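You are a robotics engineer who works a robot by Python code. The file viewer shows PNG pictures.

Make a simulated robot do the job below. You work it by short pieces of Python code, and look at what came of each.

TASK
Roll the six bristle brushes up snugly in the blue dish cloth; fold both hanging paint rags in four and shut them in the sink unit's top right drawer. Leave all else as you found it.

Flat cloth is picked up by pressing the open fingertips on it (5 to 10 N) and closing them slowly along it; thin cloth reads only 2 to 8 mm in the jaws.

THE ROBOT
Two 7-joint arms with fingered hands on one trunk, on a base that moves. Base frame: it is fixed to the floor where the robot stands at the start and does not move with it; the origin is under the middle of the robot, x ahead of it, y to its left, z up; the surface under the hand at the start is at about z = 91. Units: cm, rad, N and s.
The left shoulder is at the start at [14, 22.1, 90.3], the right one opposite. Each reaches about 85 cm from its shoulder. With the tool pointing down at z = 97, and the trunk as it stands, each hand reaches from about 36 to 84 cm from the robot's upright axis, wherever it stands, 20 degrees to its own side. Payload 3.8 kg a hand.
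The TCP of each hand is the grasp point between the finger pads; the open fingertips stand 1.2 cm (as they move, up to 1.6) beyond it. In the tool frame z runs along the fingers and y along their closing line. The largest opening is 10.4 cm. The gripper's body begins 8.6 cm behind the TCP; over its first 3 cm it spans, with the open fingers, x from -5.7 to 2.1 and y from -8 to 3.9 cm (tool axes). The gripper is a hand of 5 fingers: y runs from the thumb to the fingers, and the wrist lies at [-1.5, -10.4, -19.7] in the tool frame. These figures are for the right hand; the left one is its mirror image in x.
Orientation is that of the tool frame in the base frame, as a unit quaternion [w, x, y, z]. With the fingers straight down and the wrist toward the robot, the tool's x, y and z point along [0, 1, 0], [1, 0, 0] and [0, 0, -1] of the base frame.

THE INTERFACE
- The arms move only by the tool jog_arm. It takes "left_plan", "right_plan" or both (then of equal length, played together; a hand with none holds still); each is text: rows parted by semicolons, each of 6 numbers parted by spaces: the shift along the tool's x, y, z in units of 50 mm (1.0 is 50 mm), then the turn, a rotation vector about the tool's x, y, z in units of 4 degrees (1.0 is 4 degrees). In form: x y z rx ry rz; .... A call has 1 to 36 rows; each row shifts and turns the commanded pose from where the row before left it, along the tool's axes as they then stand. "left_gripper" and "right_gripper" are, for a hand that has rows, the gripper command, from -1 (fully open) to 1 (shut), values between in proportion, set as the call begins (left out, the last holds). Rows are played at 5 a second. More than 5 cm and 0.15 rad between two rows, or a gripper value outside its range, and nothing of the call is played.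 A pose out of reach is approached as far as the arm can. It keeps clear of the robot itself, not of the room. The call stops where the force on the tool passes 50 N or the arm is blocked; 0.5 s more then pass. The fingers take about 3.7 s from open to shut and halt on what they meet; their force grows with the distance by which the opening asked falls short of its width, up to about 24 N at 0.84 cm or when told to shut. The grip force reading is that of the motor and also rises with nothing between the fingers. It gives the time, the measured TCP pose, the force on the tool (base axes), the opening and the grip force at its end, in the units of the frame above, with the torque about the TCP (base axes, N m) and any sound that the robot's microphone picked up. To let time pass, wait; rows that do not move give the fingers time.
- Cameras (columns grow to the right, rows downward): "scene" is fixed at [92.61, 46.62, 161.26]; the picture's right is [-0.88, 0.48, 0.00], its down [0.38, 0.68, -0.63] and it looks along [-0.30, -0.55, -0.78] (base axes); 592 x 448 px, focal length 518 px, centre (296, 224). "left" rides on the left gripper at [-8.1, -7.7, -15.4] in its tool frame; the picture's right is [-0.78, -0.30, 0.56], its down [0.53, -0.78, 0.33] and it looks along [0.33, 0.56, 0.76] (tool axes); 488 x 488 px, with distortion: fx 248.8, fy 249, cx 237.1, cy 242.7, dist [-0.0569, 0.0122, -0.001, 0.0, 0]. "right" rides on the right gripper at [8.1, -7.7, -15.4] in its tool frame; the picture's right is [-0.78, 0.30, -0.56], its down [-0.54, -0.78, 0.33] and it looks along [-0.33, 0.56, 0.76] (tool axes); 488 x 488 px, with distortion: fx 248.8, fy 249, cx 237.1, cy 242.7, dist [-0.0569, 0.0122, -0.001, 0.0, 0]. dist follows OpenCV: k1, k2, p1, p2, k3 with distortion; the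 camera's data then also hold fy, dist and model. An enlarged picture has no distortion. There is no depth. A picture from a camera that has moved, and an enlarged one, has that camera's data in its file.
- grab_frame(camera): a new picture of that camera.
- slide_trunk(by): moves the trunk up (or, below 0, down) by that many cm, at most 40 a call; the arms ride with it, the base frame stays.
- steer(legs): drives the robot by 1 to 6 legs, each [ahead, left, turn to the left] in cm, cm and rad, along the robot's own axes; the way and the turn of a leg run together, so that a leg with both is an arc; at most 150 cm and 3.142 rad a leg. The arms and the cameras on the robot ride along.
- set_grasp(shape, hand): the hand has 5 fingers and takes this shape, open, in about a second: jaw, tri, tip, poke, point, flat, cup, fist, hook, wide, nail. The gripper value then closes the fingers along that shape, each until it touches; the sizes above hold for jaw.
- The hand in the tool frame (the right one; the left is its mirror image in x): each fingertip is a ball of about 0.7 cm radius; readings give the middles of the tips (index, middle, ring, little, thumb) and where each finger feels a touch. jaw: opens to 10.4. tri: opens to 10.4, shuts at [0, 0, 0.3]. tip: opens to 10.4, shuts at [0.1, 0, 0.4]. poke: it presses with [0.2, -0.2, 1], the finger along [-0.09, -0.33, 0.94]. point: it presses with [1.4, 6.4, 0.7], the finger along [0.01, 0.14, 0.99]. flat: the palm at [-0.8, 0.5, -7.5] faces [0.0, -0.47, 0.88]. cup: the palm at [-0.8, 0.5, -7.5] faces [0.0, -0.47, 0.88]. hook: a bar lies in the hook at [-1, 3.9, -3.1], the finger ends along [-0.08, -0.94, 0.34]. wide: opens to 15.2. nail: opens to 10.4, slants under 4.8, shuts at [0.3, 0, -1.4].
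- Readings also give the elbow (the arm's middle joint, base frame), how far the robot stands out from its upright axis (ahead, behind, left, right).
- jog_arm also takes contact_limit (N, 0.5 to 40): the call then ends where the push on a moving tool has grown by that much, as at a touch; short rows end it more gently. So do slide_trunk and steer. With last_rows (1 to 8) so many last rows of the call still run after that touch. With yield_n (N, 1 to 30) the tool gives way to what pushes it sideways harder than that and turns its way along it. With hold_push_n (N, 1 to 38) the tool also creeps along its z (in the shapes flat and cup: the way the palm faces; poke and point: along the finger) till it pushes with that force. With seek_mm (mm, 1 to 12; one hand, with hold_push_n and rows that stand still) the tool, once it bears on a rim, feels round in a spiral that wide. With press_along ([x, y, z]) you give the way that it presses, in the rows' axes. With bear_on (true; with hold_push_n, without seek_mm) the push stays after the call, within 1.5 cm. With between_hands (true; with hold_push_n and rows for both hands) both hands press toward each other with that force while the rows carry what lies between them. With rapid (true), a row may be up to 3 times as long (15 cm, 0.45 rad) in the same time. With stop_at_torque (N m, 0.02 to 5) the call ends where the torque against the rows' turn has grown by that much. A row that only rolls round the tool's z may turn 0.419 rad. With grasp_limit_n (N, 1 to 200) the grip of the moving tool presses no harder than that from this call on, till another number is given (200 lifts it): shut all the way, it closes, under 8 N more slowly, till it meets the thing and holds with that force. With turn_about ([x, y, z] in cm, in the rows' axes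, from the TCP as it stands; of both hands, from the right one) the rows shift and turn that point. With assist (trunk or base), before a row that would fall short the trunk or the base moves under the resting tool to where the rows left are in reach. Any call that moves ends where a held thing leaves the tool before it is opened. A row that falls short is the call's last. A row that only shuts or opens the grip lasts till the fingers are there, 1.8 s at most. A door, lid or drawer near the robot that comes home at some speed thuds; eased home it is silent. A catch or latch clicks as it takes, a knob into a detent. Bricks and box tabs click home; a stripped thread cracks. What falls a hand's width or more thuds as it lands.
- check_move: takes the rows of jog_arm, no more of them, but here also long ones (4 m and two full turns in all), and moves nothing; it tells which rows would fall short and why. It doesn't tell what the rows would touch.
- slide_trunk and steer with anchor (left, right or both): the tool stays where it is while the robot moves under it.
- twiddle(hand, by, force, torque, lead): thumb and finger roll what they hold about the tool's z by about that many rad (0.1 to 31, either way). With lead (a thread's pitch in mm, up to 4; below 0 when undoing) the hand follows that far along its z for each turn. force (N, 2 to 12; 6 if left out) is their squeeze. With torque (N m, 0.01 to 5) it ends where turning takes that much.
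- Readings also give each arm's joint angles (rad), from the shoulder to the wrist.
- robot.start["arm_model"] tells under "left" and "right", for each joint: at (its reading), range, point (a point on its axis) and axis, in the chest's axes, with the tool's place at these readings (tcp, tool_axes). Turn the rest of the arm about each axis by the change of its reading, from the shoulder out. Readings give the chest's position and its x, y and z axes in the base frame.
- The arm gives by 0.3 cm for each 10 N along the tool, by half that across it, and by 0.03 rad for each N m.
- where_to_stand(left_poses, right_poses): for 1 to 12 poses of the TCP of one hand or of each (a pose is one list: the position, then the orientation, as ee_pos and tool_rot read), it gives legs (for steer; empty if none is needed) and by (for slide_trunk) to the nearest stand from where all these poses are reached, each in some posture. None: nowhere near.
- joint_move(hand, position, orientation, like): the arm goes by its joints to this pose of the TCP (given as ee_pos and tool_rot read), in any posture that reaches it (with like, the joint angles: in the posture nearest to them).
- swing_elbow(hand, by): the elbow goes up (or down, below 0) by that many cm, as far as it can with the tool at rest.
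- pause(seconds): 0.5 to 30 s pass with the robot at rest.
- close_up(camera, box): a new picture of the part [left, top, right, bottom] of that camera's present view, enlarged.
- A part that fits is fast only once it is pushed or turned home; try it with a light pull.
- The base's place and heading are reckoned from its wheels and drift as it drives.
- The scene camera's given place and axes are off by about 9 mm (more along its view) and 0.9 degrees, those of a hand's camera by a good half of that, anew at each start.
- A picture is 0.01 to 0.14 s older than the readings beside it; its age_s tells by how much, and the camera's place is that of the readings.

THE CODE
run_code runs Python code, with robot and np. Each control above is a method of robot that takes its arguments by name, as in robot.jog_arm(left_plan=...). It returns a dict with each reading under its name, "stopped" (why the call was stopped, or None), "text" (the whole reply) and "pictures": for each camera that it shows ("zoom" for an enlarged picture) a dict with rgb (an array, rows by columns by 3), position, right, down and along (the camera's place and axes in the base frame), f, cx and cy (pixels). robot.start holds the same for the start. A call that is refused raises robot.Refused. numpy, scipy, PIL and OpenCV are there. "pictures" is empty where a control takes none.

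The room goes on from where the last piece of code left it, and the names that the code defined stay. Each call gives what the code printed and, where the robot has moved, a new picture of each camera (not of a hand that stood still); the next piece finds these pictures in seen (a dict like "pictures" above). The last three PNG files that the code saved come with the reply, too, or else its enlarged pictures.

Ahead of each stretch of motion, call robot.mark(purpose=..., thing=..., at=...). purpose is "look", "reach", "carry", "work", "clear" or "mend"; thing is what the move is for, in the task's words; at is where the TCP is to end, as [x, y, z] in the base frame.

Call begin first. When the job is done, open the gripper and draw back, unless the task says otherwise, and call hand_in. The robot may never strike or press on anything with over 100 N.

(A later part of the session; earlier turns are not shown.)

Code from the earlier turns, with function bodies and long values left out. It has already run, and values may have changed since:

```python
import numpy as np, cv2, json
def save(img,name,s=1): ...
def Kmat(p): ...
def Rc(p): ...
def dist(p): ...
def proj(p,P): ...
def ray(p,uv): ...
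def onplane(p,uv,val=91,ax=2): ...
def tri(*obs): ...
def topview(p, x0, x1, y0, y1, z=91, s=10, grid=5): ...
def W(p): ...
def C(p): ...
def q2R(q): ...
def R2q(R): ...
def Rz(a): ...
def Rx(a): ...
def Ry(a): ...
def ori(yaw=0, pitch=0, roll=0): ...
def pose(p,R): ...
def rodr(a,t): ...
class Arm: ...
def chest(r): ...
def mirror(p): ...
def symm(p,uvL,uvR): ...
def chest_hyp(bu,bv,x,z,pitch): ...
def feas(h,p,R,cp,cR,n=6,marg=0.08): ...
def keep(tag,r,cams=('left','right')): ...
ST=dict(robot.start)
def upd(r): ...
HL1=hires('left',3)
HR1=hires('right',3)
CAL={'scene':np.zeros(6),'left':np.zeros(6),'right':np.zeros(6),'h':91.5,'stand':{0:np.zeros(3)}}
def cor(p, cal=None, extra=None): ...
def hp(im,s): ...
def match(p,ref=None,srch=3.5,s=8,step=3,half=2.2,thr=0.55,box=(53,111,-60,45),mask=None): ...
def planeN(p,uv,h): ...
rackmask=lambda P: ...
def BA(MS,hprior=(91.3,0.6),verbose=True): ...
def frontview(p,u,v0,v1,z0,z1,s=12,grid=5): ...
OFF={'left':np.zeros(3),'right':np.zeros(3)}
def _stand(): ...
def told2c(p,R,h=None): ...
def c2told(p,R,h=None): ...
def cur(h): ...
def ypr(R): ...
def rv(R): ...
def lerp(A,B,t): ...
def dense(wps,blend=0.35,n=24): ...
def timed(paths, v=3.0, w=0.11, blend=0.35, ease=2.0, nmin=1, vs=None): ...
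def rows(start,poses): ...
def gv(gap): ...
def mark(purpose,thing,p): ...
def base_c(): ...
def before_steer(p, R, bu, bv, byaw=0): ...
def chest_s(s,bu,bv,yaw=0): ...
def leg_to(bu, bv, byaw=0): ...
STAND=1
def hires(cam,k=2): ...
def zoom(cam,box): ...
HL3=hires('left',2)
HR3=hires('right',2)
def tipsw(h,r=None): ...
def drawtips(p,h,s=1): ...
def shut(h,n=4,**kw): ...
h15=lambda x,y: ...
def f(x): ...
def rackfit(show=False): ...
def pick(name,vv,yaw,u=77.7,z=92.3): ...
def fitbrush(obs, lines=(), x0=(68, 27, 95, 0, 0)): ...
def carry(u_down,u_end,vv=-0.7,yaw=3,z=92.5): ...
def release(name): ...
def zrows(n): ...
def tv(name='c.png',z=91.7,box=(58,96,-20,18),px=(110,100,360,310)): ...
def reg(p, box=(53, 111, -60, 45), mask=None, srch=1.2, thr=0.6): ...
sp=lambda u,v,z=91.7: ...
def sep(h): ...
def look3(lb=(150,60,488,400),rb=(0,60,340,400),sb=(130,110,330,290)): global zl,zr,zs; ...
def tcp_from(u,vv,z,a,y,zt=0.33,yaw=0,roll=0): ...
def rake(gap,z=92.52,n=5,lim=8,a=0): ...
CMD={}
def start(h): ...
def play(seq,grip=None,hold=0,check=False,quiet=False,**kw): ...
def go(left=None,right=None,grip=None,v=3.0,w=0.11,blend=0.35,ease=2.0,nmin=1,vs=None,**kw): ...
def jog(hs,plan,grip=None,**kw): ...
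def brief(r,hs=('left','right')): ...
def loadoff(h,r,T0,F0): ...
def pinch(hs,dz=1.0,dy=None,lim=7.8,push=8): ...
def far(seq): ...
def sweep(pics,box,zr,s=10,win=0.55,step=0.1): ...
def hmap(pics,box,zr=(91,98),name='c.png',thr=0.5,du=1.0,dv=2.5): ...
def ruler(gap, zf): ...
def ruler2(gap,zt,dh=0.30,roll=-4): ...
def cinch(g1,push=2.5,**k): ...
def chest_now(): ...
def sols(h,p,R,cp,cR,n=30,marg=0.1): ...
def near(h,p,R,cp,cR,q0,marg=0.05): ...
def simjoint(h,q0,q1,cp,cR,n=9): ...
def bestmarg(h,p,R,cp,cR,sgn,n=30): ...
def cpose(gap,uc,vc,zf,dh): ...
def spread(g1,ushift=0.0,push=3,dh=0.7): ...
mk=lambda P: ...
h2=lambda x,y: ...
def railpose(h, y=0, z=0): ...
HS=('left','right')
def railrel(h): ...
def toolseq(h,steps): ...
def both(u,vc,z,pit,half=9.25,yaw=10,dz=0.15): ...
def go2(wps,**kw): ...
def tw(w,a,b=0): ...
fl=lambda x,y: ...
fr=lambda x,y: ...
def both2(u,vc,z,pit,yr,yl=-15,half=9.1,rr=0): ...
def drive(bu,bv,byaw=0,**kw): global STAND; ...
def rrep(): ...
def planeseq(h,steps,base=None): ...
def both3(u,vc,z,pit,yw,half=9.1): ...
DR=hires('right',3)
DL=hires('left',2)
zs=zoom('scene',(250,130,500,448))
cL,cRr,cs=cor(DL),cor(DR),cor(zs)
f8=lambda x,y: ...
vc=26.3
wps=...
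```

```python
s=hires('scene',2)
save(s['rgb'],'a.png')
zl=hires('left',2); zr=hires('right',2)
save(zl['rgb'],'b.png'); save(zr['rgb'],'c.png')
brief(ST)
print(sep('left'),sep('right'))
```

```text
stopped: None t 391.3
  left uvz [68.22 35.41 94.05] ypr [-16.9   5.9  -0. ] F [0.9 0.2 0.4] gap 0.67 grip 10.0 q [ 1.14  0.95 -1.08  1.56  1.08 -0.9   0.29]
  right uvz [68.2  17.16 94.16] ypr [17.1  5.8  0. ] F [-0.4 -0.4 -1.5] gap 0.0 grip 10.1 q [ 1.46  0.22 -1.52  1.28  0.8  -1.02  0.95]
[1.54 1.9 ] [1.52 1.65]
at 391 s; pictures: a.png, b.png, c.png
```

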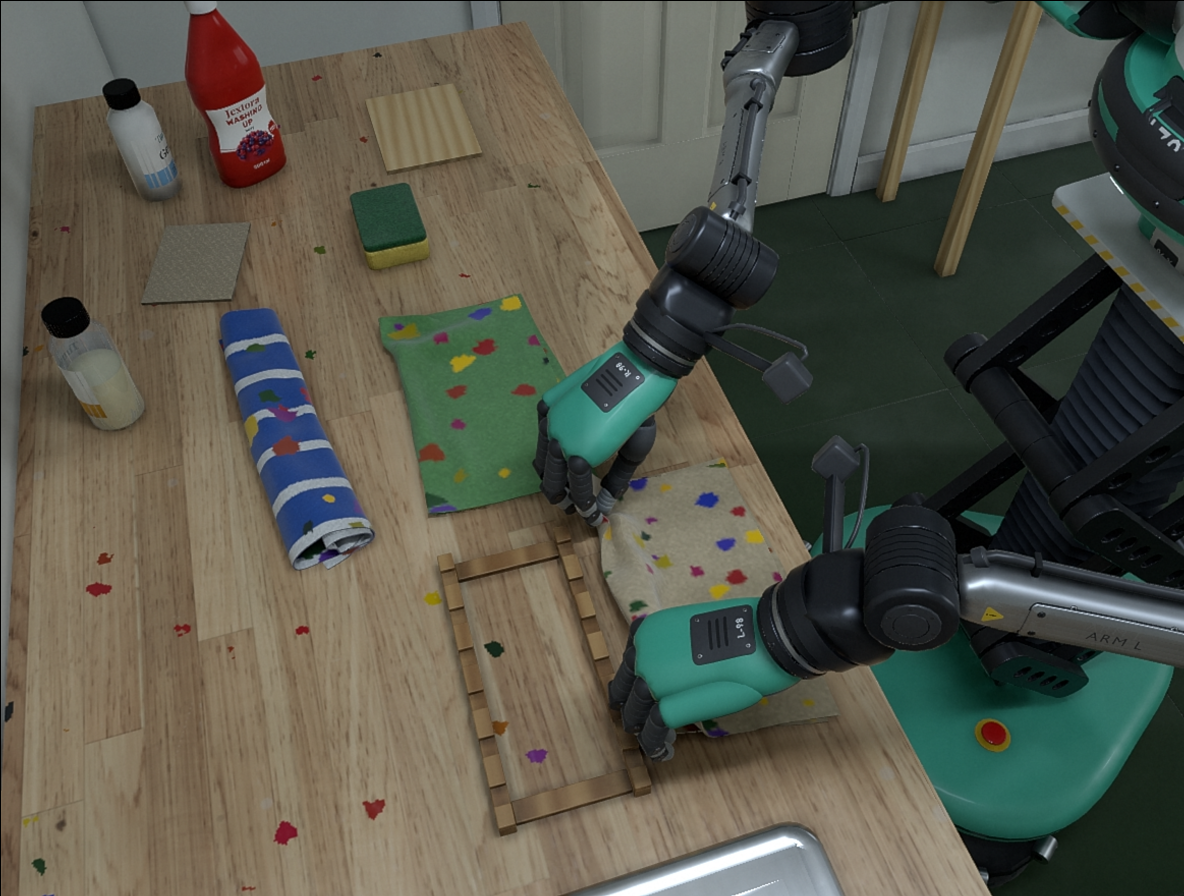

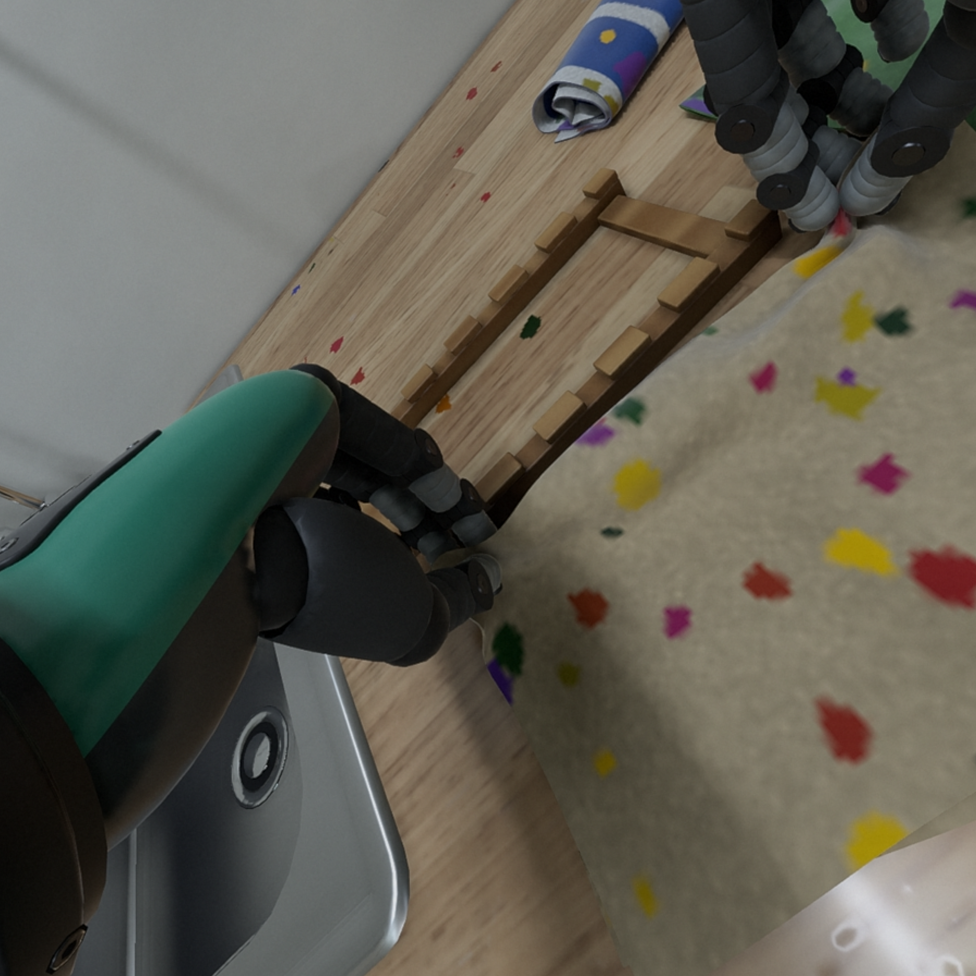

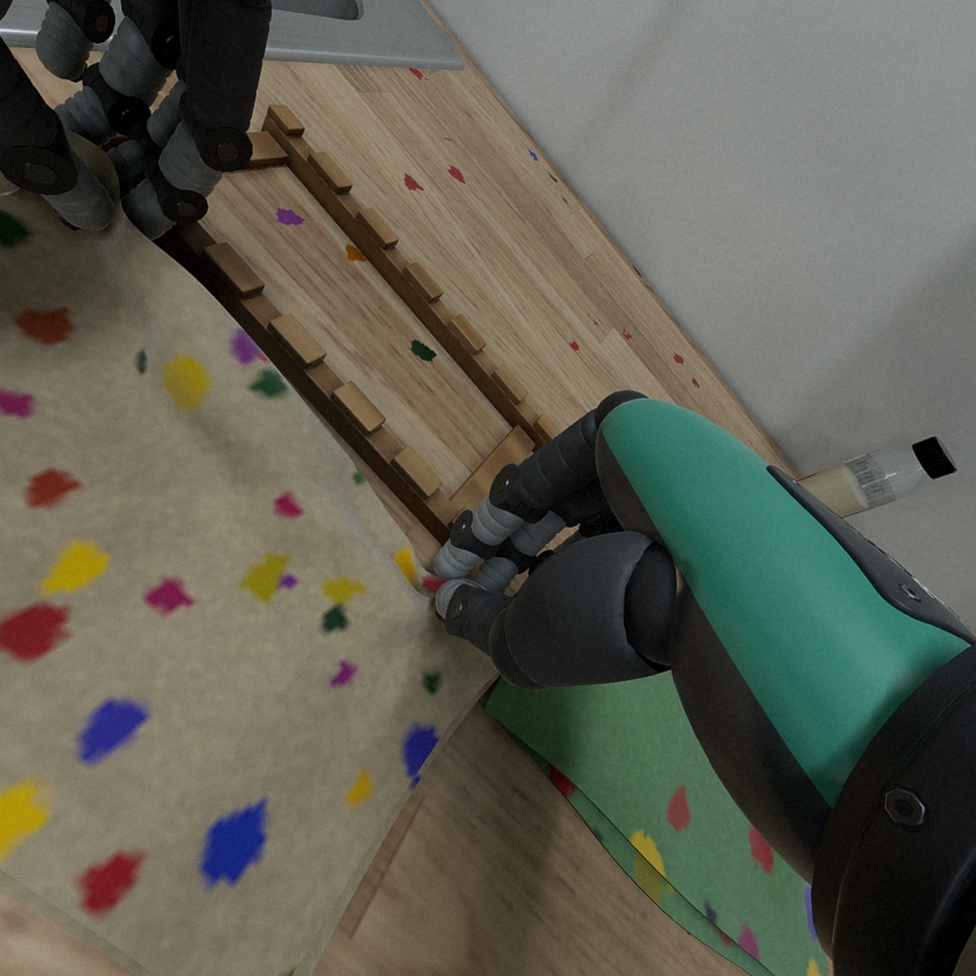

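```python
save(DR['rgb'],'a.png')
print({k:(np.round(v,2) if hasattr(v,'__len__') and k!='rgb' else v) for k,v in DR.items() if k!='rgb'})
s0=hires('scene',2)
for uv in [(528,22),(35,105),(640,232),(985,895)]:
    print(uv, onplane(reg(s0) if False else cor(s0),uv,91.3))
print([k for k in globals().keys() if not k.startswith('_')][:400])
```

```text
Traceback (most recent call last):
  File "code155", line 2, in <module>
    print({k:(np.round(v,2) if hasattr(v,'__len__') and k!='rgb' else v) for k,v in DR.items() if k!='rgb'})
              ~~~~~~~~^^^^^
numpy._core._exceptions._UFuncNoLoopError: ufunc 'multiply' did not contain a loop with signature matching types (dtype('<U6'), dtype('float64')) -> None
at 391 s; pictures: a.png
```

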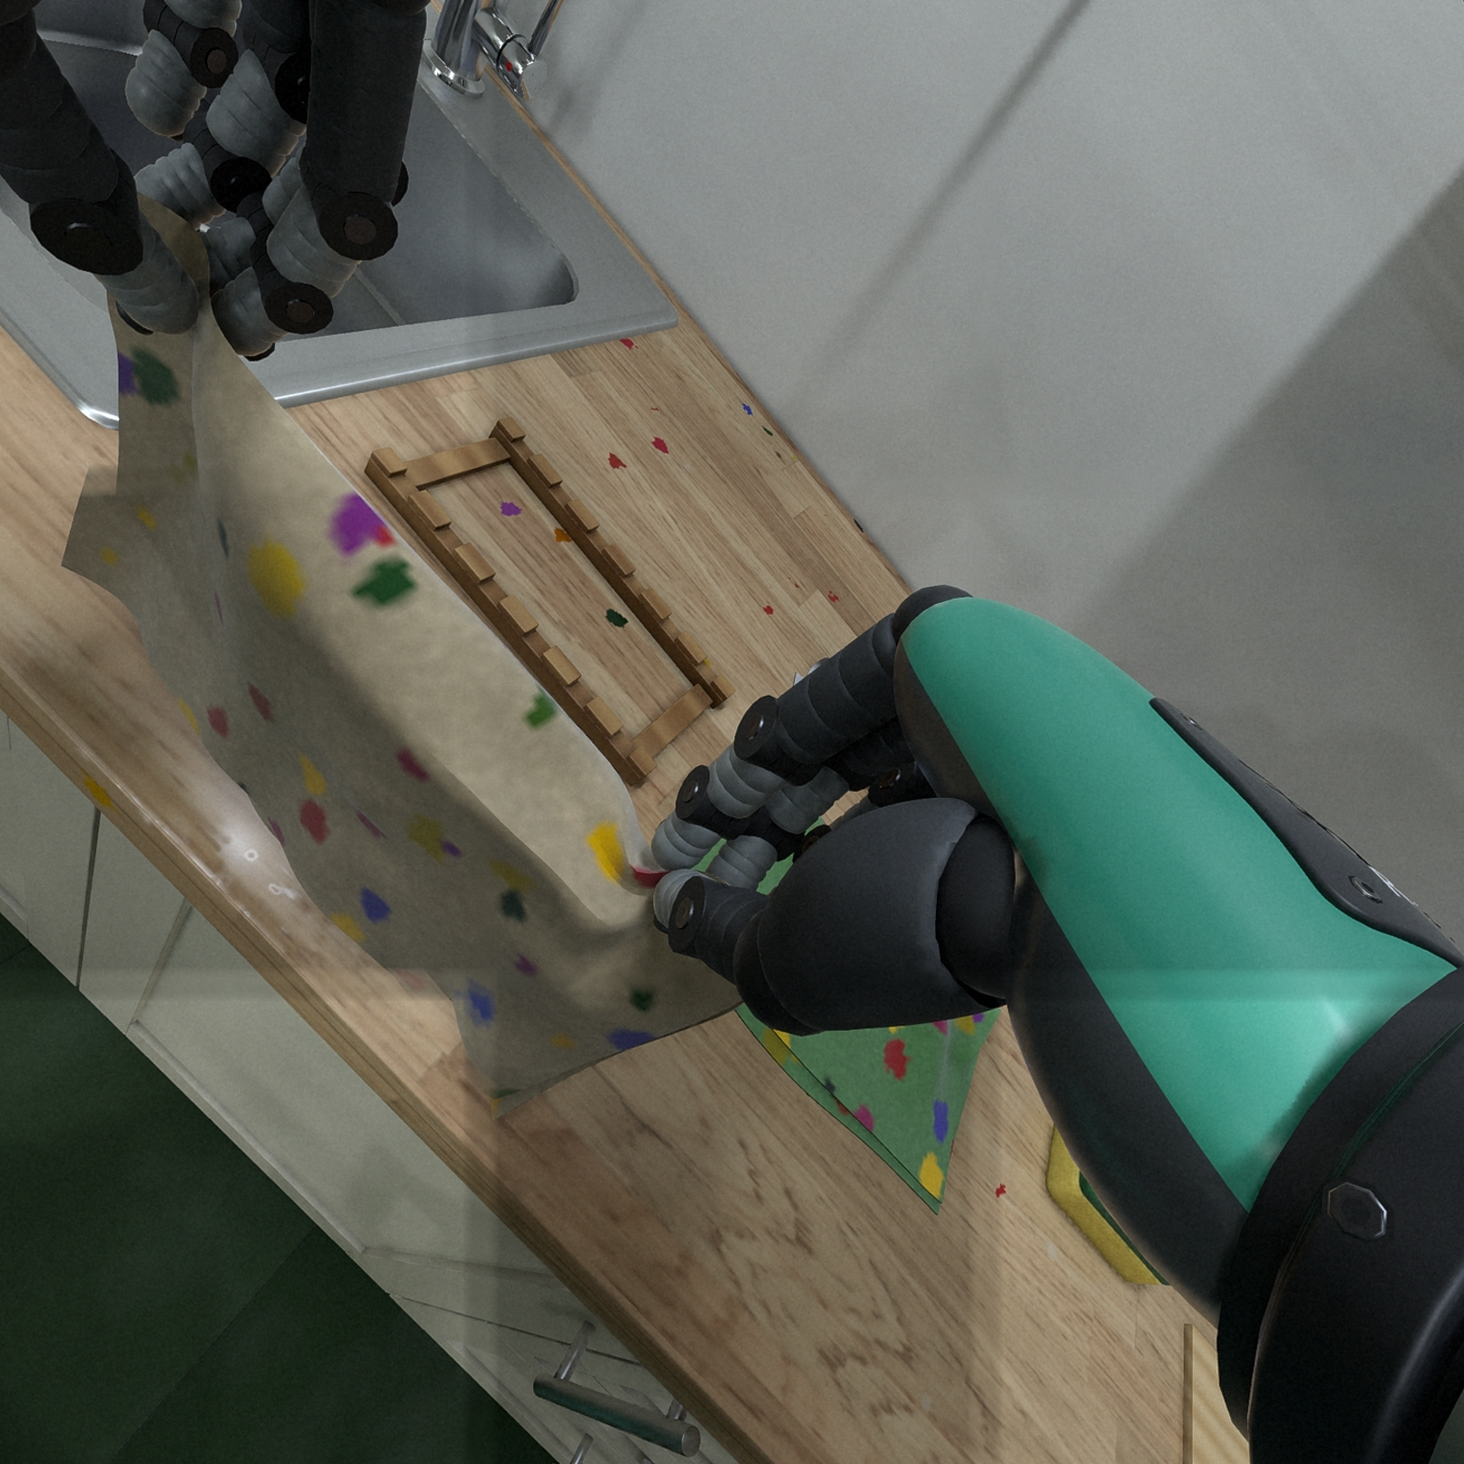

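```python
print([k for k in DR.keys()])
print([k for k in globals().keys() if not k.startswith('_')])
for uv in [(528,22),(35,105),(640,232),(985,895)]:
    print(uv, onplane(s0 if 's0' in globals() else s,uv,91.3))
for uv in [(540,1385),(690,1442),(585,1325),(675,1410),(565,1378),(583,1437)]:
    print(uv,[np.round(onplane(DR,uv,u,0),1) for u in (49,50,51,52,53,54,55)])
```

```text
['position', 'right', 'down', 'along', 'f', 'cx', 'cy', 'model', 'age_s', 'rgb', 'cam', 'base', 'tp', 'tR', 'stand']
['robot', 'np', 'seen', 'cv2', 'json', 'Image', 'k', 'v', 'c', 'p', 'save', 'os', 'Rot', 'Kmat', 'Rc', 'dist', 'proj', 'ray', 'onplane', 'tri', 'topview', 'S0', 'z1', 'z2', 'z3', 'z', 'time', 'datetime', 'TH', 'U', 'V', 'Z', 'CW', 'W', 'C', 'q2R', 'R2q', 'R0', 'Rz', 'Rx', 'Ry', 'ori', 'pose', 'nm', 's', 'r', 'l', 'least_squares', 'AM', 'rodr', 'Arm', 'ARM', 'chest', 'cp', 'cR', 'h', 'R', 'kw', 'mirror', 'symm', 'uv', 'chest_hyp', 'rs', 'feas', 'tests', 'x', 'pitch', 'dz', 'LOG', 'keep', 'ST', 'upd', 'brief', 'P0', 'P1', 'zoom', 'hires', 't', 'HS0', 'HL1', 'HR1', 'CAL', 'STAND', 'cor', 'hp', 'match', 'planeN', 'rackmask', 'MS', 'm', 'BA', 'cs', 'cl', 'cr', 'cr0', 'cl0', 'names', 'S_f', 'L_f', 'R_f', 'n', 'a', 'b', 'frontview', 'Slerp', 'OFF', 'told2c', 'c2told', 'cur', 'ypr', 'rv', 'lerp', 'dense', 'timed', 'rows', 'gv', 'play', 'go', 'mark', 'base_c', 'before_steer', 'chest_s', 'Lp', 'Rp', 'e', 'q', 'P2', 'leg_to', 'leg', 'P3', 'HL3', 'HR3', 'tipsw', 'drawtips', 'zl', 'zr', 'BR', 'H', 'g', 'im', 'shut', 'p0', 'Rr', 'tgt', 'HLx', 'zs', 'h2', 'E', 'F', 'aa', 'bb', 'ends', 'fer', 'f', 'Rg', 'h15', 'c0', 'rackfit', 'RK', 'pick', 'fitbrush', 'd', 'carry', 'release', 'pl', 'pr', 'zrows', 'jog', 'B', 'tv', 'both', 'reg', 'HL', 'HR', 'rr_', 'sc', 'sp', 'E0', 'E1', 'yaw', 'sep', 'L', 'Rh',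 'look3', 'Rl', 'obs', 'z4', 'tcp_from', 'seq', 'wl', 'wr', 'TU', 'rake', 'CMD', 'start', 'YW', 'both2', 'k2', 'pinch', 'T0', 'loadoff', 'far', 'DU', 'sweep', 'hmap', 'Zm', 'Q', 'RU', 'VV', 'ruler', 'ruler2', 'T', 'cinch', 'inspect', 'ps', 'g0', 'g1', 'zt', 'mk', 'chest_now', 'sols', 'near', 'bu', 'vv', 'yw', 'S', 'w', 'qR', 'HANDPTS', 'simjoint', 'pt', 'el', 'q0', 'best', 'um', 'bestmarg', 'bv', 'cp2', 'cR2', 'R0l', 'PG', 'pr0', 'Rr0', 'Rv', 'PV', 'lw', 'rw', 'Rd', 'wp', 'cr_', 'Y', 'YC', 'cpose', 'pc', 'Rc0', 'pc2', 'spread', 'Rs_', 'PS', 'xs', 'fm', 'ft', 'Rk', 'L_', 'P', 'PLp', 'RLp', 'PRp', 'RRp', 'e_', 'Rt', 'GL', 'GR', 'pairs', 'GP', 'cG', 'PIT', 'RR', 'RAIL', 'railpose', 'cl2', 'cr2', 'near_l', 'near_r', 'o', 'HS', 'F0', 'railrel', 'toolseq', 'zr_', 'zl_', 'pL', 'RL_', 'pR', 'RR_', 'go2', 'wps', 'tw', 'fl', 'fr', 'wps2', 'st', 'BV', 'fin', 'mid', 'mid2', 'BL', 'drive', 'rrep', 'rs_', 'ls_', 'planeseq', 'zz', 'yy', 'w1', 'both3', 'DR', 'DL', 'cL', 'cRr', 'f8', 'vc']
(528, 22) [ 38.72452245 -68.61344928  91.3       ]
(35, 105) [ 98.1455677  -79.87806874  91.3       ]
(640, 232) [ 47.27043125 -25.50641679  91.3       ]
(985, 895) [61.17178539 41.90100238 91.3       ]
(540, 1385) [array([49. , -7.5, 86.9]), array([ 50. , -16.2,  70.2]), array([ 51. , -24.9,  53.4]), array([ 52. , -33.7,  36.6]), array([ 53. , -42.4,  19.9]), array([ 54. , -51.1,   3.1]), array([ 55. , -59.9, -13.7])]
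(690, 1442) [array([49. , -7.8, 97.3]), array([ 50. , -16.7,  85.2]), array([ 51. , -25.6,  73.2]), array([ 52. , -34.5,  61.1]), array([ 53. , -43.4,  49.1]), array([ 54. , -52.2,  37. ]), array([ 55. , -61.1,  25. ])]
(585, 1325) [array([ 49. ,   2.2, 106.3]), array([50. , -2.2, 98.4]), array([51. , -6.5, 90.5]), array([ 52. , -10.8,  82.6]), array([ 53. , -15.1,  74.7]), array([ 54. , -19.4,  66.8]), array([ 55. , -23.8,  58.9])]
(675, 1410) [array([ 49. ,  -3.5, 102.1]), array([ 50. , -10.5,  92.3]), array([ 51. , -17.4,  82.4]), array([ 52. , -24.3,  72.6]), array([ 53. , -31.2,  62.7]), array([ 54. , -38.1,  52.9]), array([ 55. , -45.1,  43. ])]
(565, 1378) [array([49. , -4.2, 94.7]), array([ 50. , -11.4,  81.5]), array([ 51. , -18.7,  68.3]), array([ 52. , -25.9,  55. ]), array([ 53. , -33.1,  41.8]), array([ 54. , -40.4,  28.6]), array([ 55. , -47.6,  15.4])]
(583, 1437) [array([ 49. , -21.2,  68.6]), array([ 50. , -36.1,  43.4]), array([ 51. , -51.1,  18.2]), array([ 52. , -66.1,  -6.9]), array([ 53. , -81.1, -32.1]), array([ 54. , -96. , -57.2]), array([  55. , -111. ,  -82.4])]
at 391 s; pictures: none, as the robot has not moved
```

```python
s0=hires('scene',2)
print(s0.keys(), s0['position'])
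sc0=cor(s0); print(sc0.keys(), sc0['position'])
for uv in [(528,22),(35,105),(640,232),(985,895)]:
    print(uv, np.round(onplane(sc0,uv,91.3),1))
print(DR['position'], DR['base'], DR['tp'])
import dis
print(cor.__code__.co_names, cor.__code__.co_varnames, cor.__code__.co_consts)
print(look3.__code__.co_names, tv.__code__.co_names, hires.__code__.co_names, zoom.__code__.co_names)
print(CAL.keys() if hasattr(CAL,'keys') else CAL, OFF)
```

```text
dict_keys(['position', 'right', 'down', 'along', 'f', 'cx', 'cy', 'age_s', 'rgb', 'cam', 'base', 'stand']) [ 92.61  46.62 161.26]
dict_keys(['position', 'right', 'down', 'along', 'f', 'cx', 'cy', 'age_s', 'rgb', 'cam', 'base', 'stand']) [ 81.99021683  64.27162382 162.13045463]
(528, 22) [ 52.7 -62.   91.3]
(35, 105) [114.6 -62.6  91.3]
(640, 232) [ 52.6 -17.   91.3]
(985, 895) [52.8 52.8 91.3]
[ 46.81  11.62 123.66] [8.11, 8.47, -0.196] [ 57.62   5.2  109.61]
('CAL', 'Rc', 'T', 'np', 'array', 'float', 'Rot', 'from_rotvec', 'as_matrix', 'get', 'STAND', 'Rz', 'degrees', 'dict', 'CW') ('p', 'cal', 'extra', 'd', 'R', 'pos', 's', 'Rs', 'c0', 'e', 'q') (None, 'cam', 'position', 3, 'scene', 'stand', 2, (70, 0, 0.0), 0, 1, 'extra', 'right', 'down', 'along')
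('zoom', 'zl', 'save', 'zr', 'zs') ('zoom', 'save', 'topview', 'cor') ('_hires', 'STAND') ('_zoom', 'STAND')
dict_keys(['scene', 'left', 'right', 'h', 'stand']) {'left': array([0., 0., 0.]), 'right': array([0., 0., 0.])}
at 391 s; pictures: 780_zoom.png, 781_zoom.png, 782_zoom.png
```

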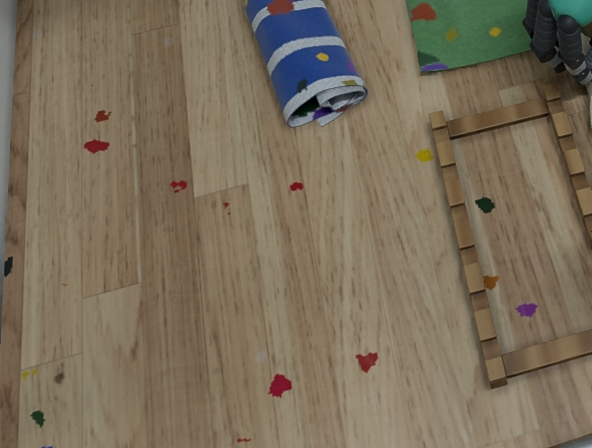

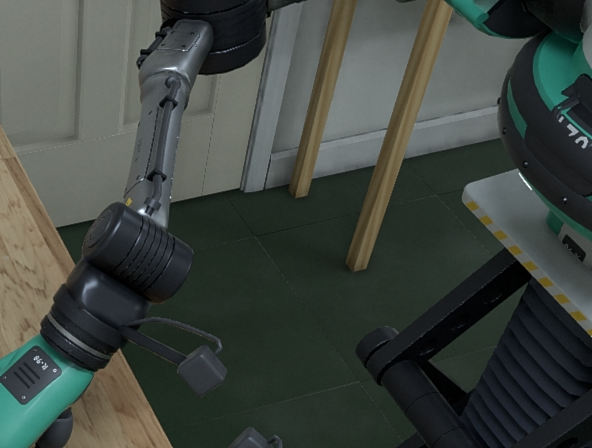

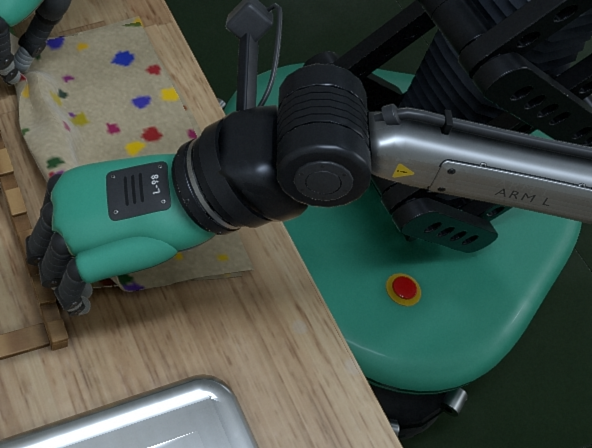

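```python
D=cor(DR); print(D['position'])
for uv in [(540,1385),(690,1442),(585,1325),(675,1410),(565,1378),(583,1437),(390,1295),(362,1253)]:
    print(uv,[tuple(np.round(onplane(D,uv,u,0),1)) for u in (50,51,52,53,54,55,56)])
save(frontview(D,54.5,-70,50,0,92,s=8),'a.png')
try:
    print(HL3.keys(), cor(HL3)['position'], cor(HR3)['position'], cor(HL1)['position'], cor(HR1)['position'])
    save(frontview(cor(HL1),54.5,-70,70,0,92,s=8),'b.png')
    save(frontview(cor(HR1),54.5,-70,70,0,92,s=8),'c.png')
except Exception as e: print(e)
```

```text
[ 43.87711805  21.23314773 123.69887413]
(540, 1385) [(np.float64(50.0), np.float64(1.9), np.float64(85.7)), (np.float64(51.0), np.float64(-1.3), np.float64(79.5)), (np.float64(52.0), np.float64(-4.4), np.float64(73.3)), (np.float64(53.0), np.float64(-7.6), np.float64(67.1)), (np.float64(54.0), np.float64(-10.8), np.float64(60.9)), (np.float64(55.0), np.float64(-13.9), np.float64(54.7)), (np.float64(56.0), np.float64(-17.1), np.float64(48.5))]
(690, 1442) [(np.float64(50.0), np.float64(1.7), np.float64(96.6)), (np.float64(51.0), np.float64(-1.5), np.float64(92.2)), (np.float64(52.0), np.float64(-4.7), np.float64(87.7)), (np.float64(53.0), np.float64(-7.8), np.float64(83.3)), (np.float64(54.0), np.float64(-11.0), np.float64(78.9)), (np.float64(55.0), np.float64(-14.2), np.float64(74.5)), (np.float64(56.0), np.float64(-17.4), np.float64(70.0))]
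(585, 1325) [(np.float64(50.0), np.float64(7.5), np.float64(97.3)), (np.float64(51.0), np.float64(5.2), np.float64(93.0)), (np.float64(52.0), np.float64(2.9), np.float64(88.7)), (np.float64(53.0), np.float64(0.7), np.float64(84.4)), (np.float64(54.0), np.float64(-1.6), np.float64(80.1)), (np.float64(55.0), np.float64(-3.8), np.float64(75.7)), (np.float64(56.0), np.float64(-6.1), np.float64(71.4))]
(675, 1410) [(np.float64(50.0), np.float64(3.7), np.float64(97.9)), (np.float64(51.0), np.float64(0.8), np.float64(93.7)), (np.float64(52.0), np.float64(-2.1), np.float64(89.5)), (np.float64(53.0), np.float64(-5.0), np.float64(85.3)), (np.float64(54.0), np.float64(-7.8), np.float64(81.1)), (np.float64(55.0), np.float64(-10.7), np.float64(76.9)), (np.float64(56.0), np.float64(-13.6), np.float64(72.7))]
(565, 1378) [(np.float64(50.0), np.float64(3.3), np.float64(90.1)), (np.float64(51.0), np.float64(0.4), np.float64(84.6)), (np.float64(52.0), np.float64(-2.5), np.float64(79.1)), (np.float64(53.0), np.float64(-5.5), np.float64(73.6)), (np.float64(54.0), np.float64(-8.4), np.float64(68.1)), (np.float64(55.0), np.float64(-11.3), np.float64(62.6)), (np.float64(56.0), np.float64(-14.2), np.float64(57.1))]
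(583, 1437) [(np.float64(50.0), np.float64(-1.8), np.float64(84.4)), (np.float64(51.0), np.float64(-5.6), np.float64(78.0)), (np.float64(52.0), np.float64(-9.4), np.float64(71.6)), (np.float64(53.0), np.float64(-13.1), np.float64(65.2)), (np.float64(54.0), np.float64(-16.9), np.float64(58.8)), (np.float64(55.0), np.float64(-20.7), np.float64(52.4)), (np.float64(56.0), np.float64(-24.4), np.float64(45.9))]
(390, 1295) [(np.float64(50.0), np.float64(6.1), np.float64(74.4)), (np.float64(51.0), np.float64(3.7), np.float64(66.3)), (np.float64(52.0), np.float64(1.2), np.float64(58.3)), (np.float64(53.0), np.float64(-1.3), np.float64(50.2)), (np.float64(54.0), np.float64(-3.7), np.float64(42.2)), (np.float64(55.0), np.float64(-6.2), np.float64(34.1)), (np.float64(56.0), np.float64(-8.7), np.float64(26.0))]
(362, 1253) [(np.float64(50.0), np.float64(9.5), np.float64(77.4)), (np.float64(51.0), np.float64(7.6), np.float64(69.8)), (np.float64(52.0), np.float64(5.7), np.float64(62.3)), (np.float64(53.0), np.float64(3.7), np.float64(54.7)), (np.float64(54.0), np.float64(1.8), np.float64(47.1)), (np.float64(55.0), np.float64(-0.1), np.float64(39.6)), (np.float64(56.0), np.float64(-2.0), np.float64(32.0))]
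dict_keys(['position', 'right', 'down', 'along', 'f', 'cx', 'cy', 'model', 'age_s', 'rgb', 'cam', 'base', 'tp', 'tR', 'stand', 'extra']) [ 69.04944422  26.81920044 119.32060536] [ 57.38970527 -15.33006836 127.50500106] [ 38.03972369  25.32438158 154.42682846] [ 48.61759004   1.21734107 153.65960423]
at 391 s; pictures: a.png, b.png, c.png
```

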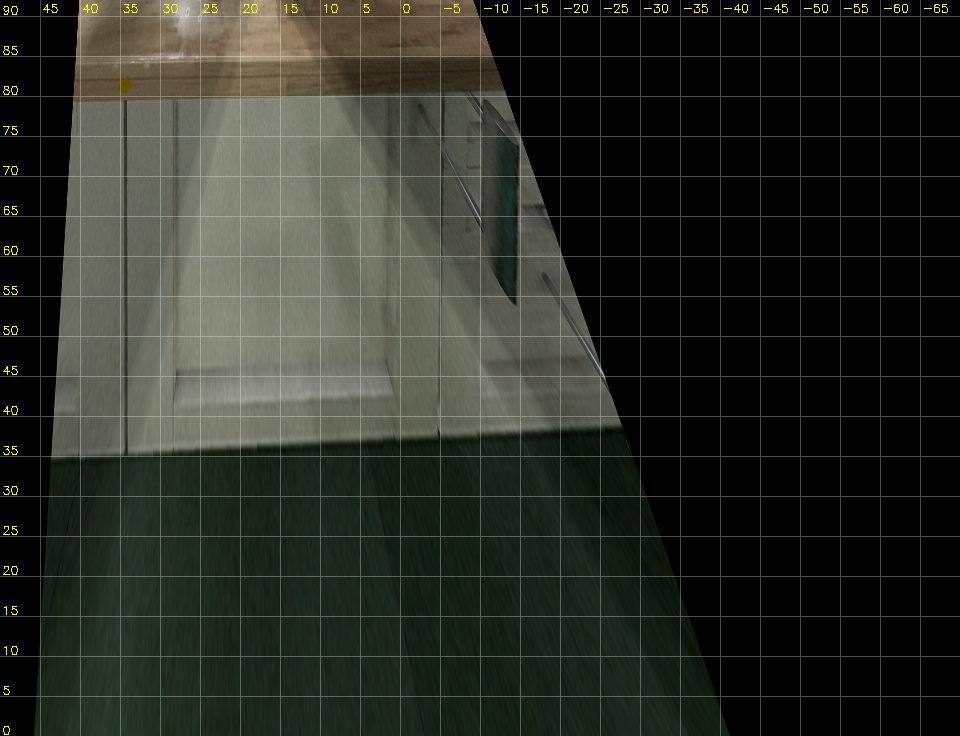

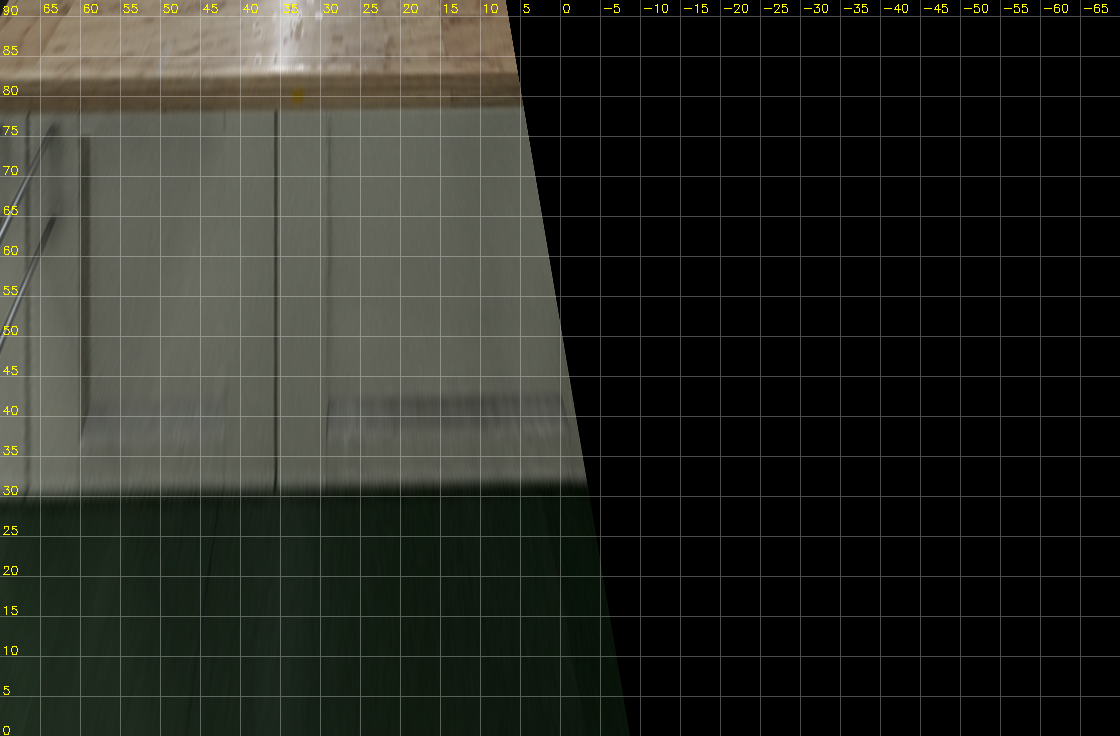

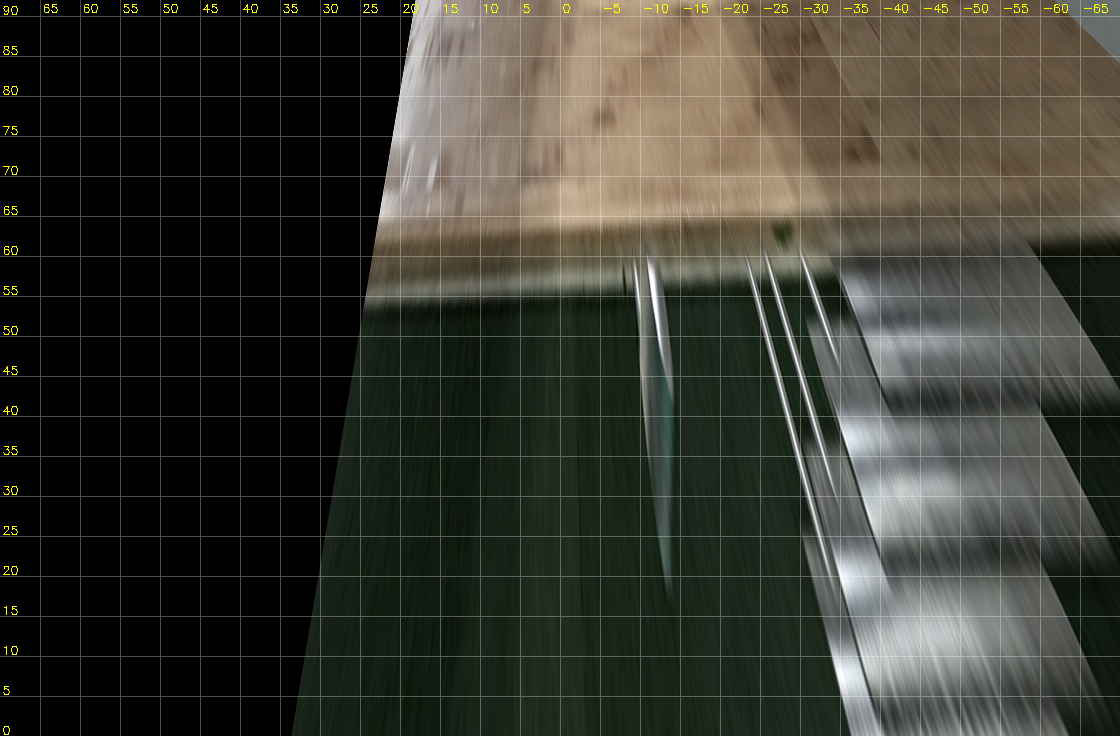

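```python
print(HR1['rgb'].shape)
save(HR1['rgb'],'a.png')
save(topview(cor(HR1),35,70,-70,10,z=82,s=12),'b.png')
```

```text
(1464, 1464, 3)
at 391 s; pictures: a.png, b.png
```

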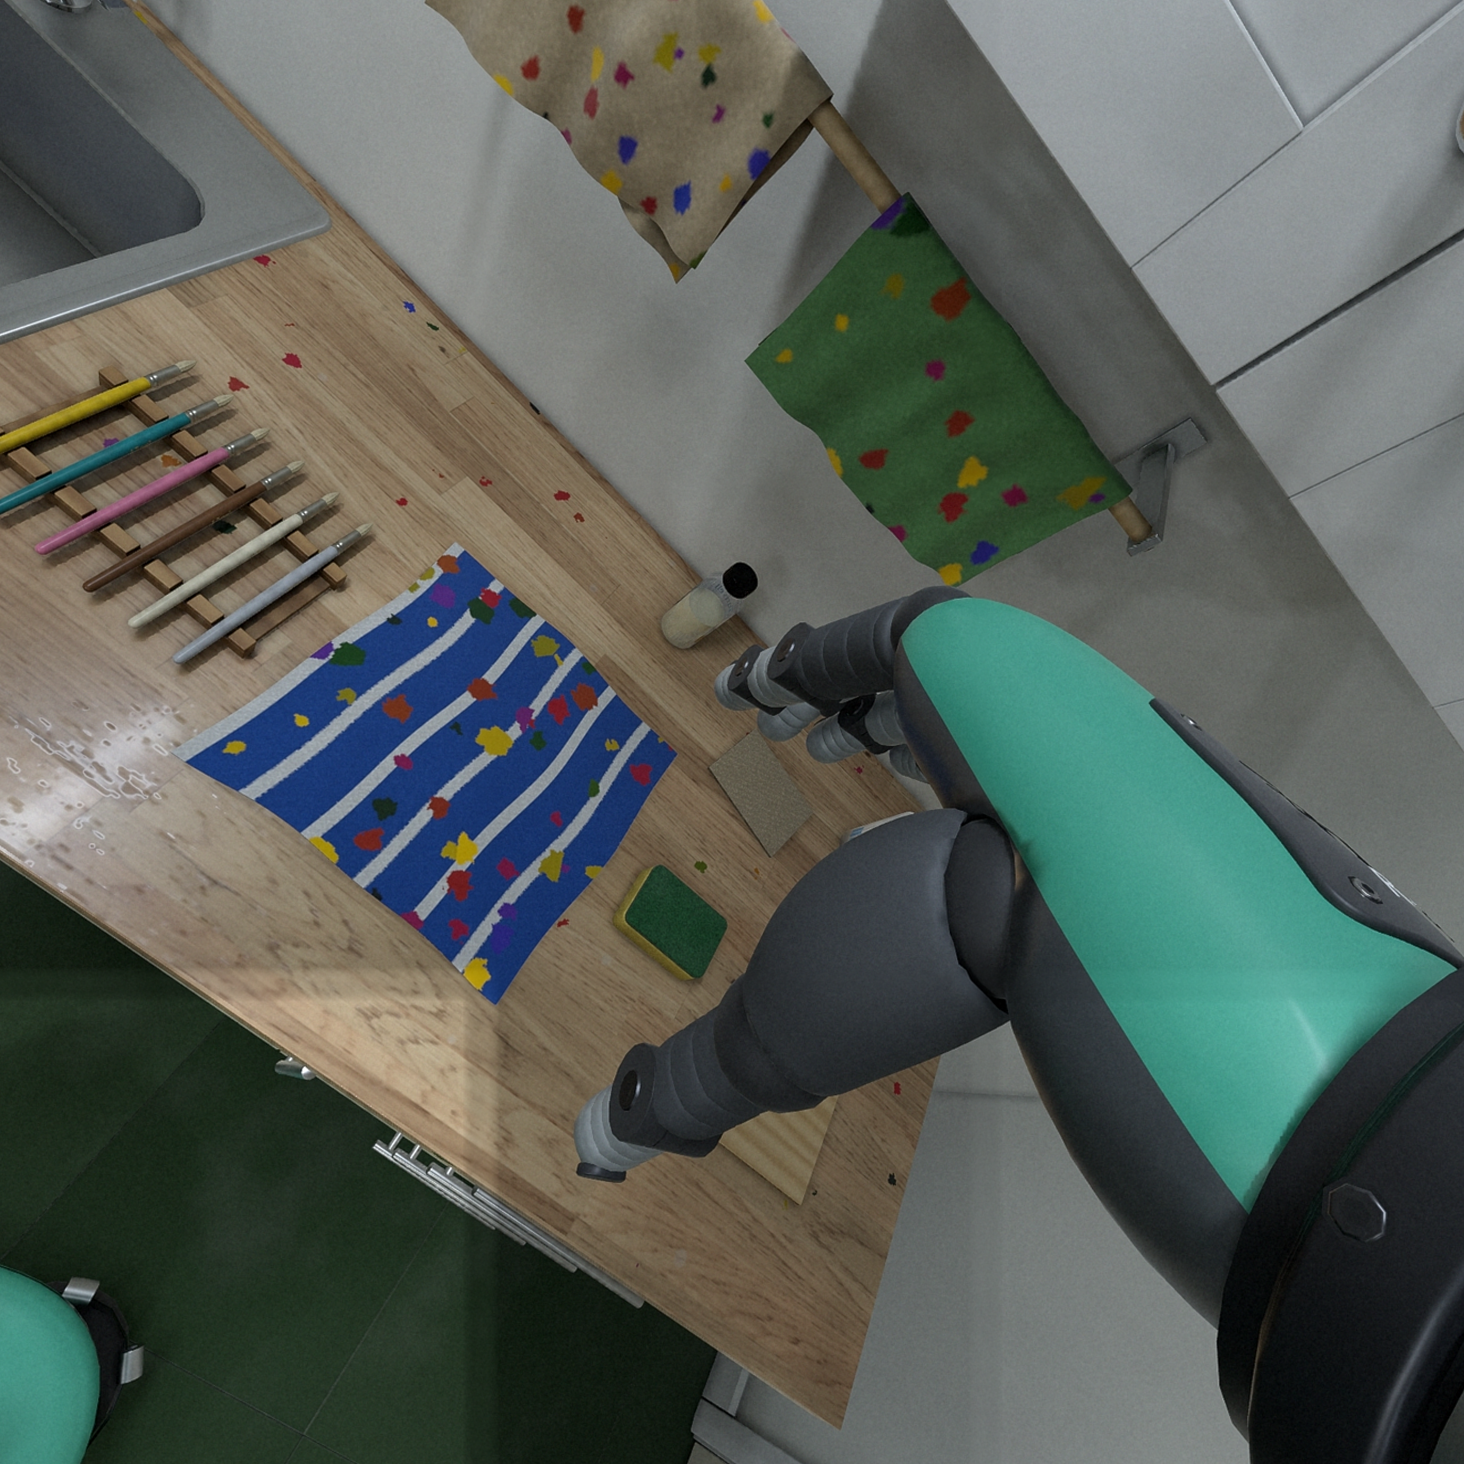

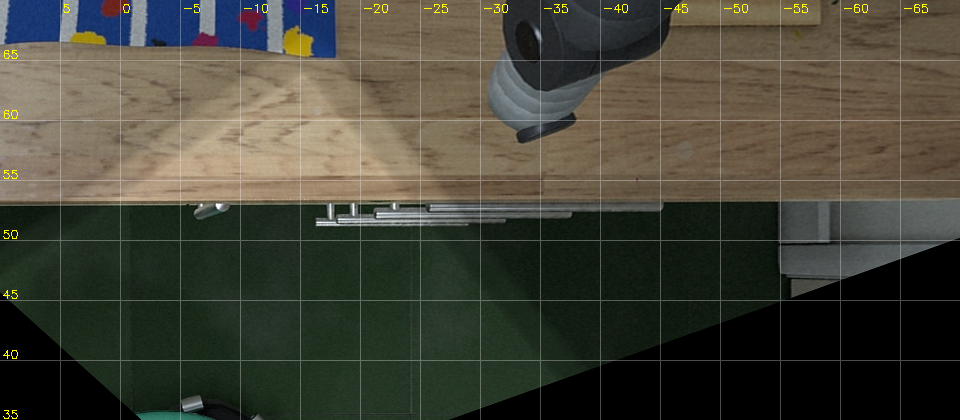

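```python
import dis
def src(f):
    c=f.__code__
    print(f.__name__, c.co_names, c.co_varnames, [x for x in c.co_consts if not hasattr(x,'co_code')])
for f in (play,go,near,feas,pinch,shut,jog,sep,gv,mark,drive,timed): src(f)
dis.dis(play)
```

```text
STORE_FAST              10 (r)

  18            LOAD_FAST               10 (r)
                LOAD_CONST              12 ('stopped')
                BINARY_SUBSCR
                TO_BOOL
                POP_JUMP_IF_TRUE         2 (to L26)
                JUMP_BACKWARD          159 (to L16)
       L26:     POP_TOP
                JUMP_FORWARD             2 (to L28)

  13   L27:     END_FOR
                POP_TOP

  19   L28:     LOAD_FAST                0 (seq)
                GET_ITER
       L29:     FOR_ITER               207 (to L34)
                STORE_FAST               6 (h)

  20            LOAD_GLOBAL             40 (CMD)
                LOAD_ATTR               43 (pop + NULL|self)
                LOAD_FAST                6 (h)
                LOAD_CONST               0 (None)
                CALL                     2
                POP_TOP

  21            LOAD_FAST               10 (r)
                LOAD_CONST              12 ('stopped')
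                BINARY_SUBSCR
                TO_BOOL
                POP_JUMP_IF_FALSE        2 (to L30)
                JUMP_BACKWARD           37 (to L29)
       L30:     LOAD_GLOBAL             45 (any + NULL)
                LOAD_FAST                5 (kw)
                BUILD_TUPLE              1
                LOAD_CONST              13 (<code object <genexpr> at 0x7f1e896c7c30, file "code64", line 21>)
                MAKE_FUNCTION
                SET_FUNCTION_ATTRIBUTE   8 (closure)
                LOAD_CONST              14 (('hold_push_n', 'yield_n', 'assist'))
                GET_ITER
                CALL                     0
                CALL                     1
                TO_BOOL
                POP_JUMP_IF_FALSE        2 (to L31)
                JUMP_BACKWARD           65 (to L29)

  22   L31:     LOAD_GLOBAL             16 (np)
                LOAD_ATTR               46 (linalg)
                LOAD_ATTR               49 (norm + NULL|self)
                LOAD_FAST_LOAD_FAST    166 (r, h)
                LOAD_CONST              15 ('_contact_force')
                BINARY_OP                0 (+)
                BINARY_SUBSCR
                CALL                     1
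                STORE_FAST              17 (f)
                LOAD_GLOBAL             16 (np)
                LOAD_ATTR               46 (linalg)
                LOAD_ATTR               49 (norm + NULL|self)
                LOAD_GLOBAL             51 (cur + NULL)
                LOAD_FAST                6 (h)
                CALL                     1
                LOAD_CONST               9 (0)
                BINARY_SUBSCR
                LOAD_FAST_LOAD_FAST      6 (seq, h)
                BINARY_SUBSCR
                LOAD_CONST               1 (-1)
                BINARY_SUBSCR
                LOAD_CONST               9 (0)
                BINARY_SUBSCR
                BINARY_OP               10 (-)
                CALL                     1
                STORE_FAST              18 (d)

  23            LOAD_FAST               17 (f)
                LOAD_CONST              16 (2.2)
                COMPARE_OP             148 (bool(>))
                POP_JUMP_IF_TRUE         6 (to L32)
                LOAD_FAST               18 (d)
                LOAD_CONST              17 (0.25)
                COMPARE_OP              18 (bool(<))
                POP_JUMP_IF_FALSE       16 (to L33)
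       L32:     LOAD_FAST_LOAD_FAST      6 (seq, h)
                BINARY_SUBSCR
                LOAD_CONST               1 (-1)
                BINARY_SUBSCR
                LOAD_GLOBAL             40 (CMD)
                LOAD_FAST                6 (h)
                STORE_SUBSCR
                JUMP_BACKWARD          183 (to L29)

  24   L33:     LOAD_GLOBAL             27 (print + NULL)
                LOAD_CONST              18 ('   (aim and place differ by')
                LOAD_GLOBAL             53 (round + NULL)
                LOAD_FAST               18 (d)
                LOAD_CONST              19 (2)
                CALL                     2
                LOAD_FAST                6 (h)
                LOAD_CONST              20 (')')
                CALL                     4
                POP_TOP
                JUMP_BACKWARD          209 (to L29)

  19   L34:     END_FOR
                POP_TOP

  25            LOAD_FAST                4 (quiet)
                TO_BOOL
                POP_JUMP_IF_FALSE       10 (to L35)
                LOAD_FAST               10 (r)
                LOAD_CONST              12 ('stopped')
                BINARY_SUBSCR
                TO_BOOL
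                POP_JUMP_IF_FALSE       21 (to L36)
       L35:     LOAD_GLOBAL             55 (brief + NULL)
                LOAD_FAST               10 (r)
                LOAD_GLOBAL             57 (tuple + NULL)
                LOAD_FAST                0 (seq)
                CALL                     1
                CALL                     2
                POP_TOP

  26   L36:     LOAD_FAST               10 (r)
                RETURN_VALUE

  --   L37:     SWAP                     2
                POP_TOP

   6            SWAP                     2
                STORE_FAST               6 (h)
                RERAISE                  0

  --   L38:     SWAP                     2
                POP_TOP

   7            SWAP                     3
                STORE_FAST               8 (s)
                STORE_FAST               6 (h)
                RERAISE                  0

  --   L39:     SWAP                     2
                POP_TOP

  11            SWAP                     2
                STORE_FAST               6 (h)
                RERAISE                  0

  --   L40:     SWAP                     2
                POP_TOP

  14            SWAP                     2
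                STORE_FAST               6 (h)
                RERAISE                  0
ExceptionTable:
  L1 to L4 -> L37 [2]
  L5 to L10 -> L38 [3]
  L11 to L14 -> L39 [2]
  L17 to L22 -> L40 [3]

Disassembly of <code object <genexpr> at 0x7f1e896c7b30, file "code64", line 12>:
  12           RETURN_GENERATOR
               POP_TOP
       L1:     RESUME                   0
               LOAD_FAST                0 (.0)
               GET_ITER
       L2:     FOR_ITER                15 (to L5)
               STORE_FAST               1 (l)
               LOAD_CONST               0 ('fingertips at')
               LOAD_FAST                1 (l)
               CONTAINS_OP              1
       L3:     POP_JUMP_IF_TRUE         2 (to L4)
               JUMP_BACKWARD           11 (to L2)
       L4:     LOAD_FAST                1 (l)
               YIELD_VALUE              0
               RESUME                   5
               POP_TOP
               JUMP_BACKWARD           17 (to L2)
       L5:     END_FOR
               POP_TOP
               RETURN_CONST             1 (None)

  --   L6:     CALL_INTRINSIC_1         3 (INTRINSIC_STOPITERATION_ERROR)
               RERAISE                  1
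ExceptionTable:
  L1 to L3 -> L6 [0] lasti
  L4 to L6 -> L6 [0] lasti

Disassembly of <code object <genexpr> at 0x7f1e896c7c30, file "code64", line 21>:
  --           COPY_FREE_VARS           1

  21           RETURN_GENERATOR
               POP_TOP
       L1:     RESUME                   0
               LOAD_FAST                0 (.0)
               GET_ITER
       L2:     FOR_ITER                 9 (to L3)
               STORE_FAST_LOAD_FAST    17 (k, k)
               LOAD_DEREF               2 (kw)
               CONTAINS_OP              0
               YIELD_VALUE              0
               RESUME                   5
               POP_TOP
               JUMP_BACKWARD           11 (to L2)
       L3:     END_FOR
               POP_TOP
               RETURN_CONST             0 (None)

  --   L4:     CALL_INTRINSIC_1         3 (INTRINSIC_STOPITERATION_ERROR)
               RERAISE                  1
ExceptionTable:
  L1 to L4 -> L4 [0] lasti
at 391 s; pictures: none, as the robot has not moved
```

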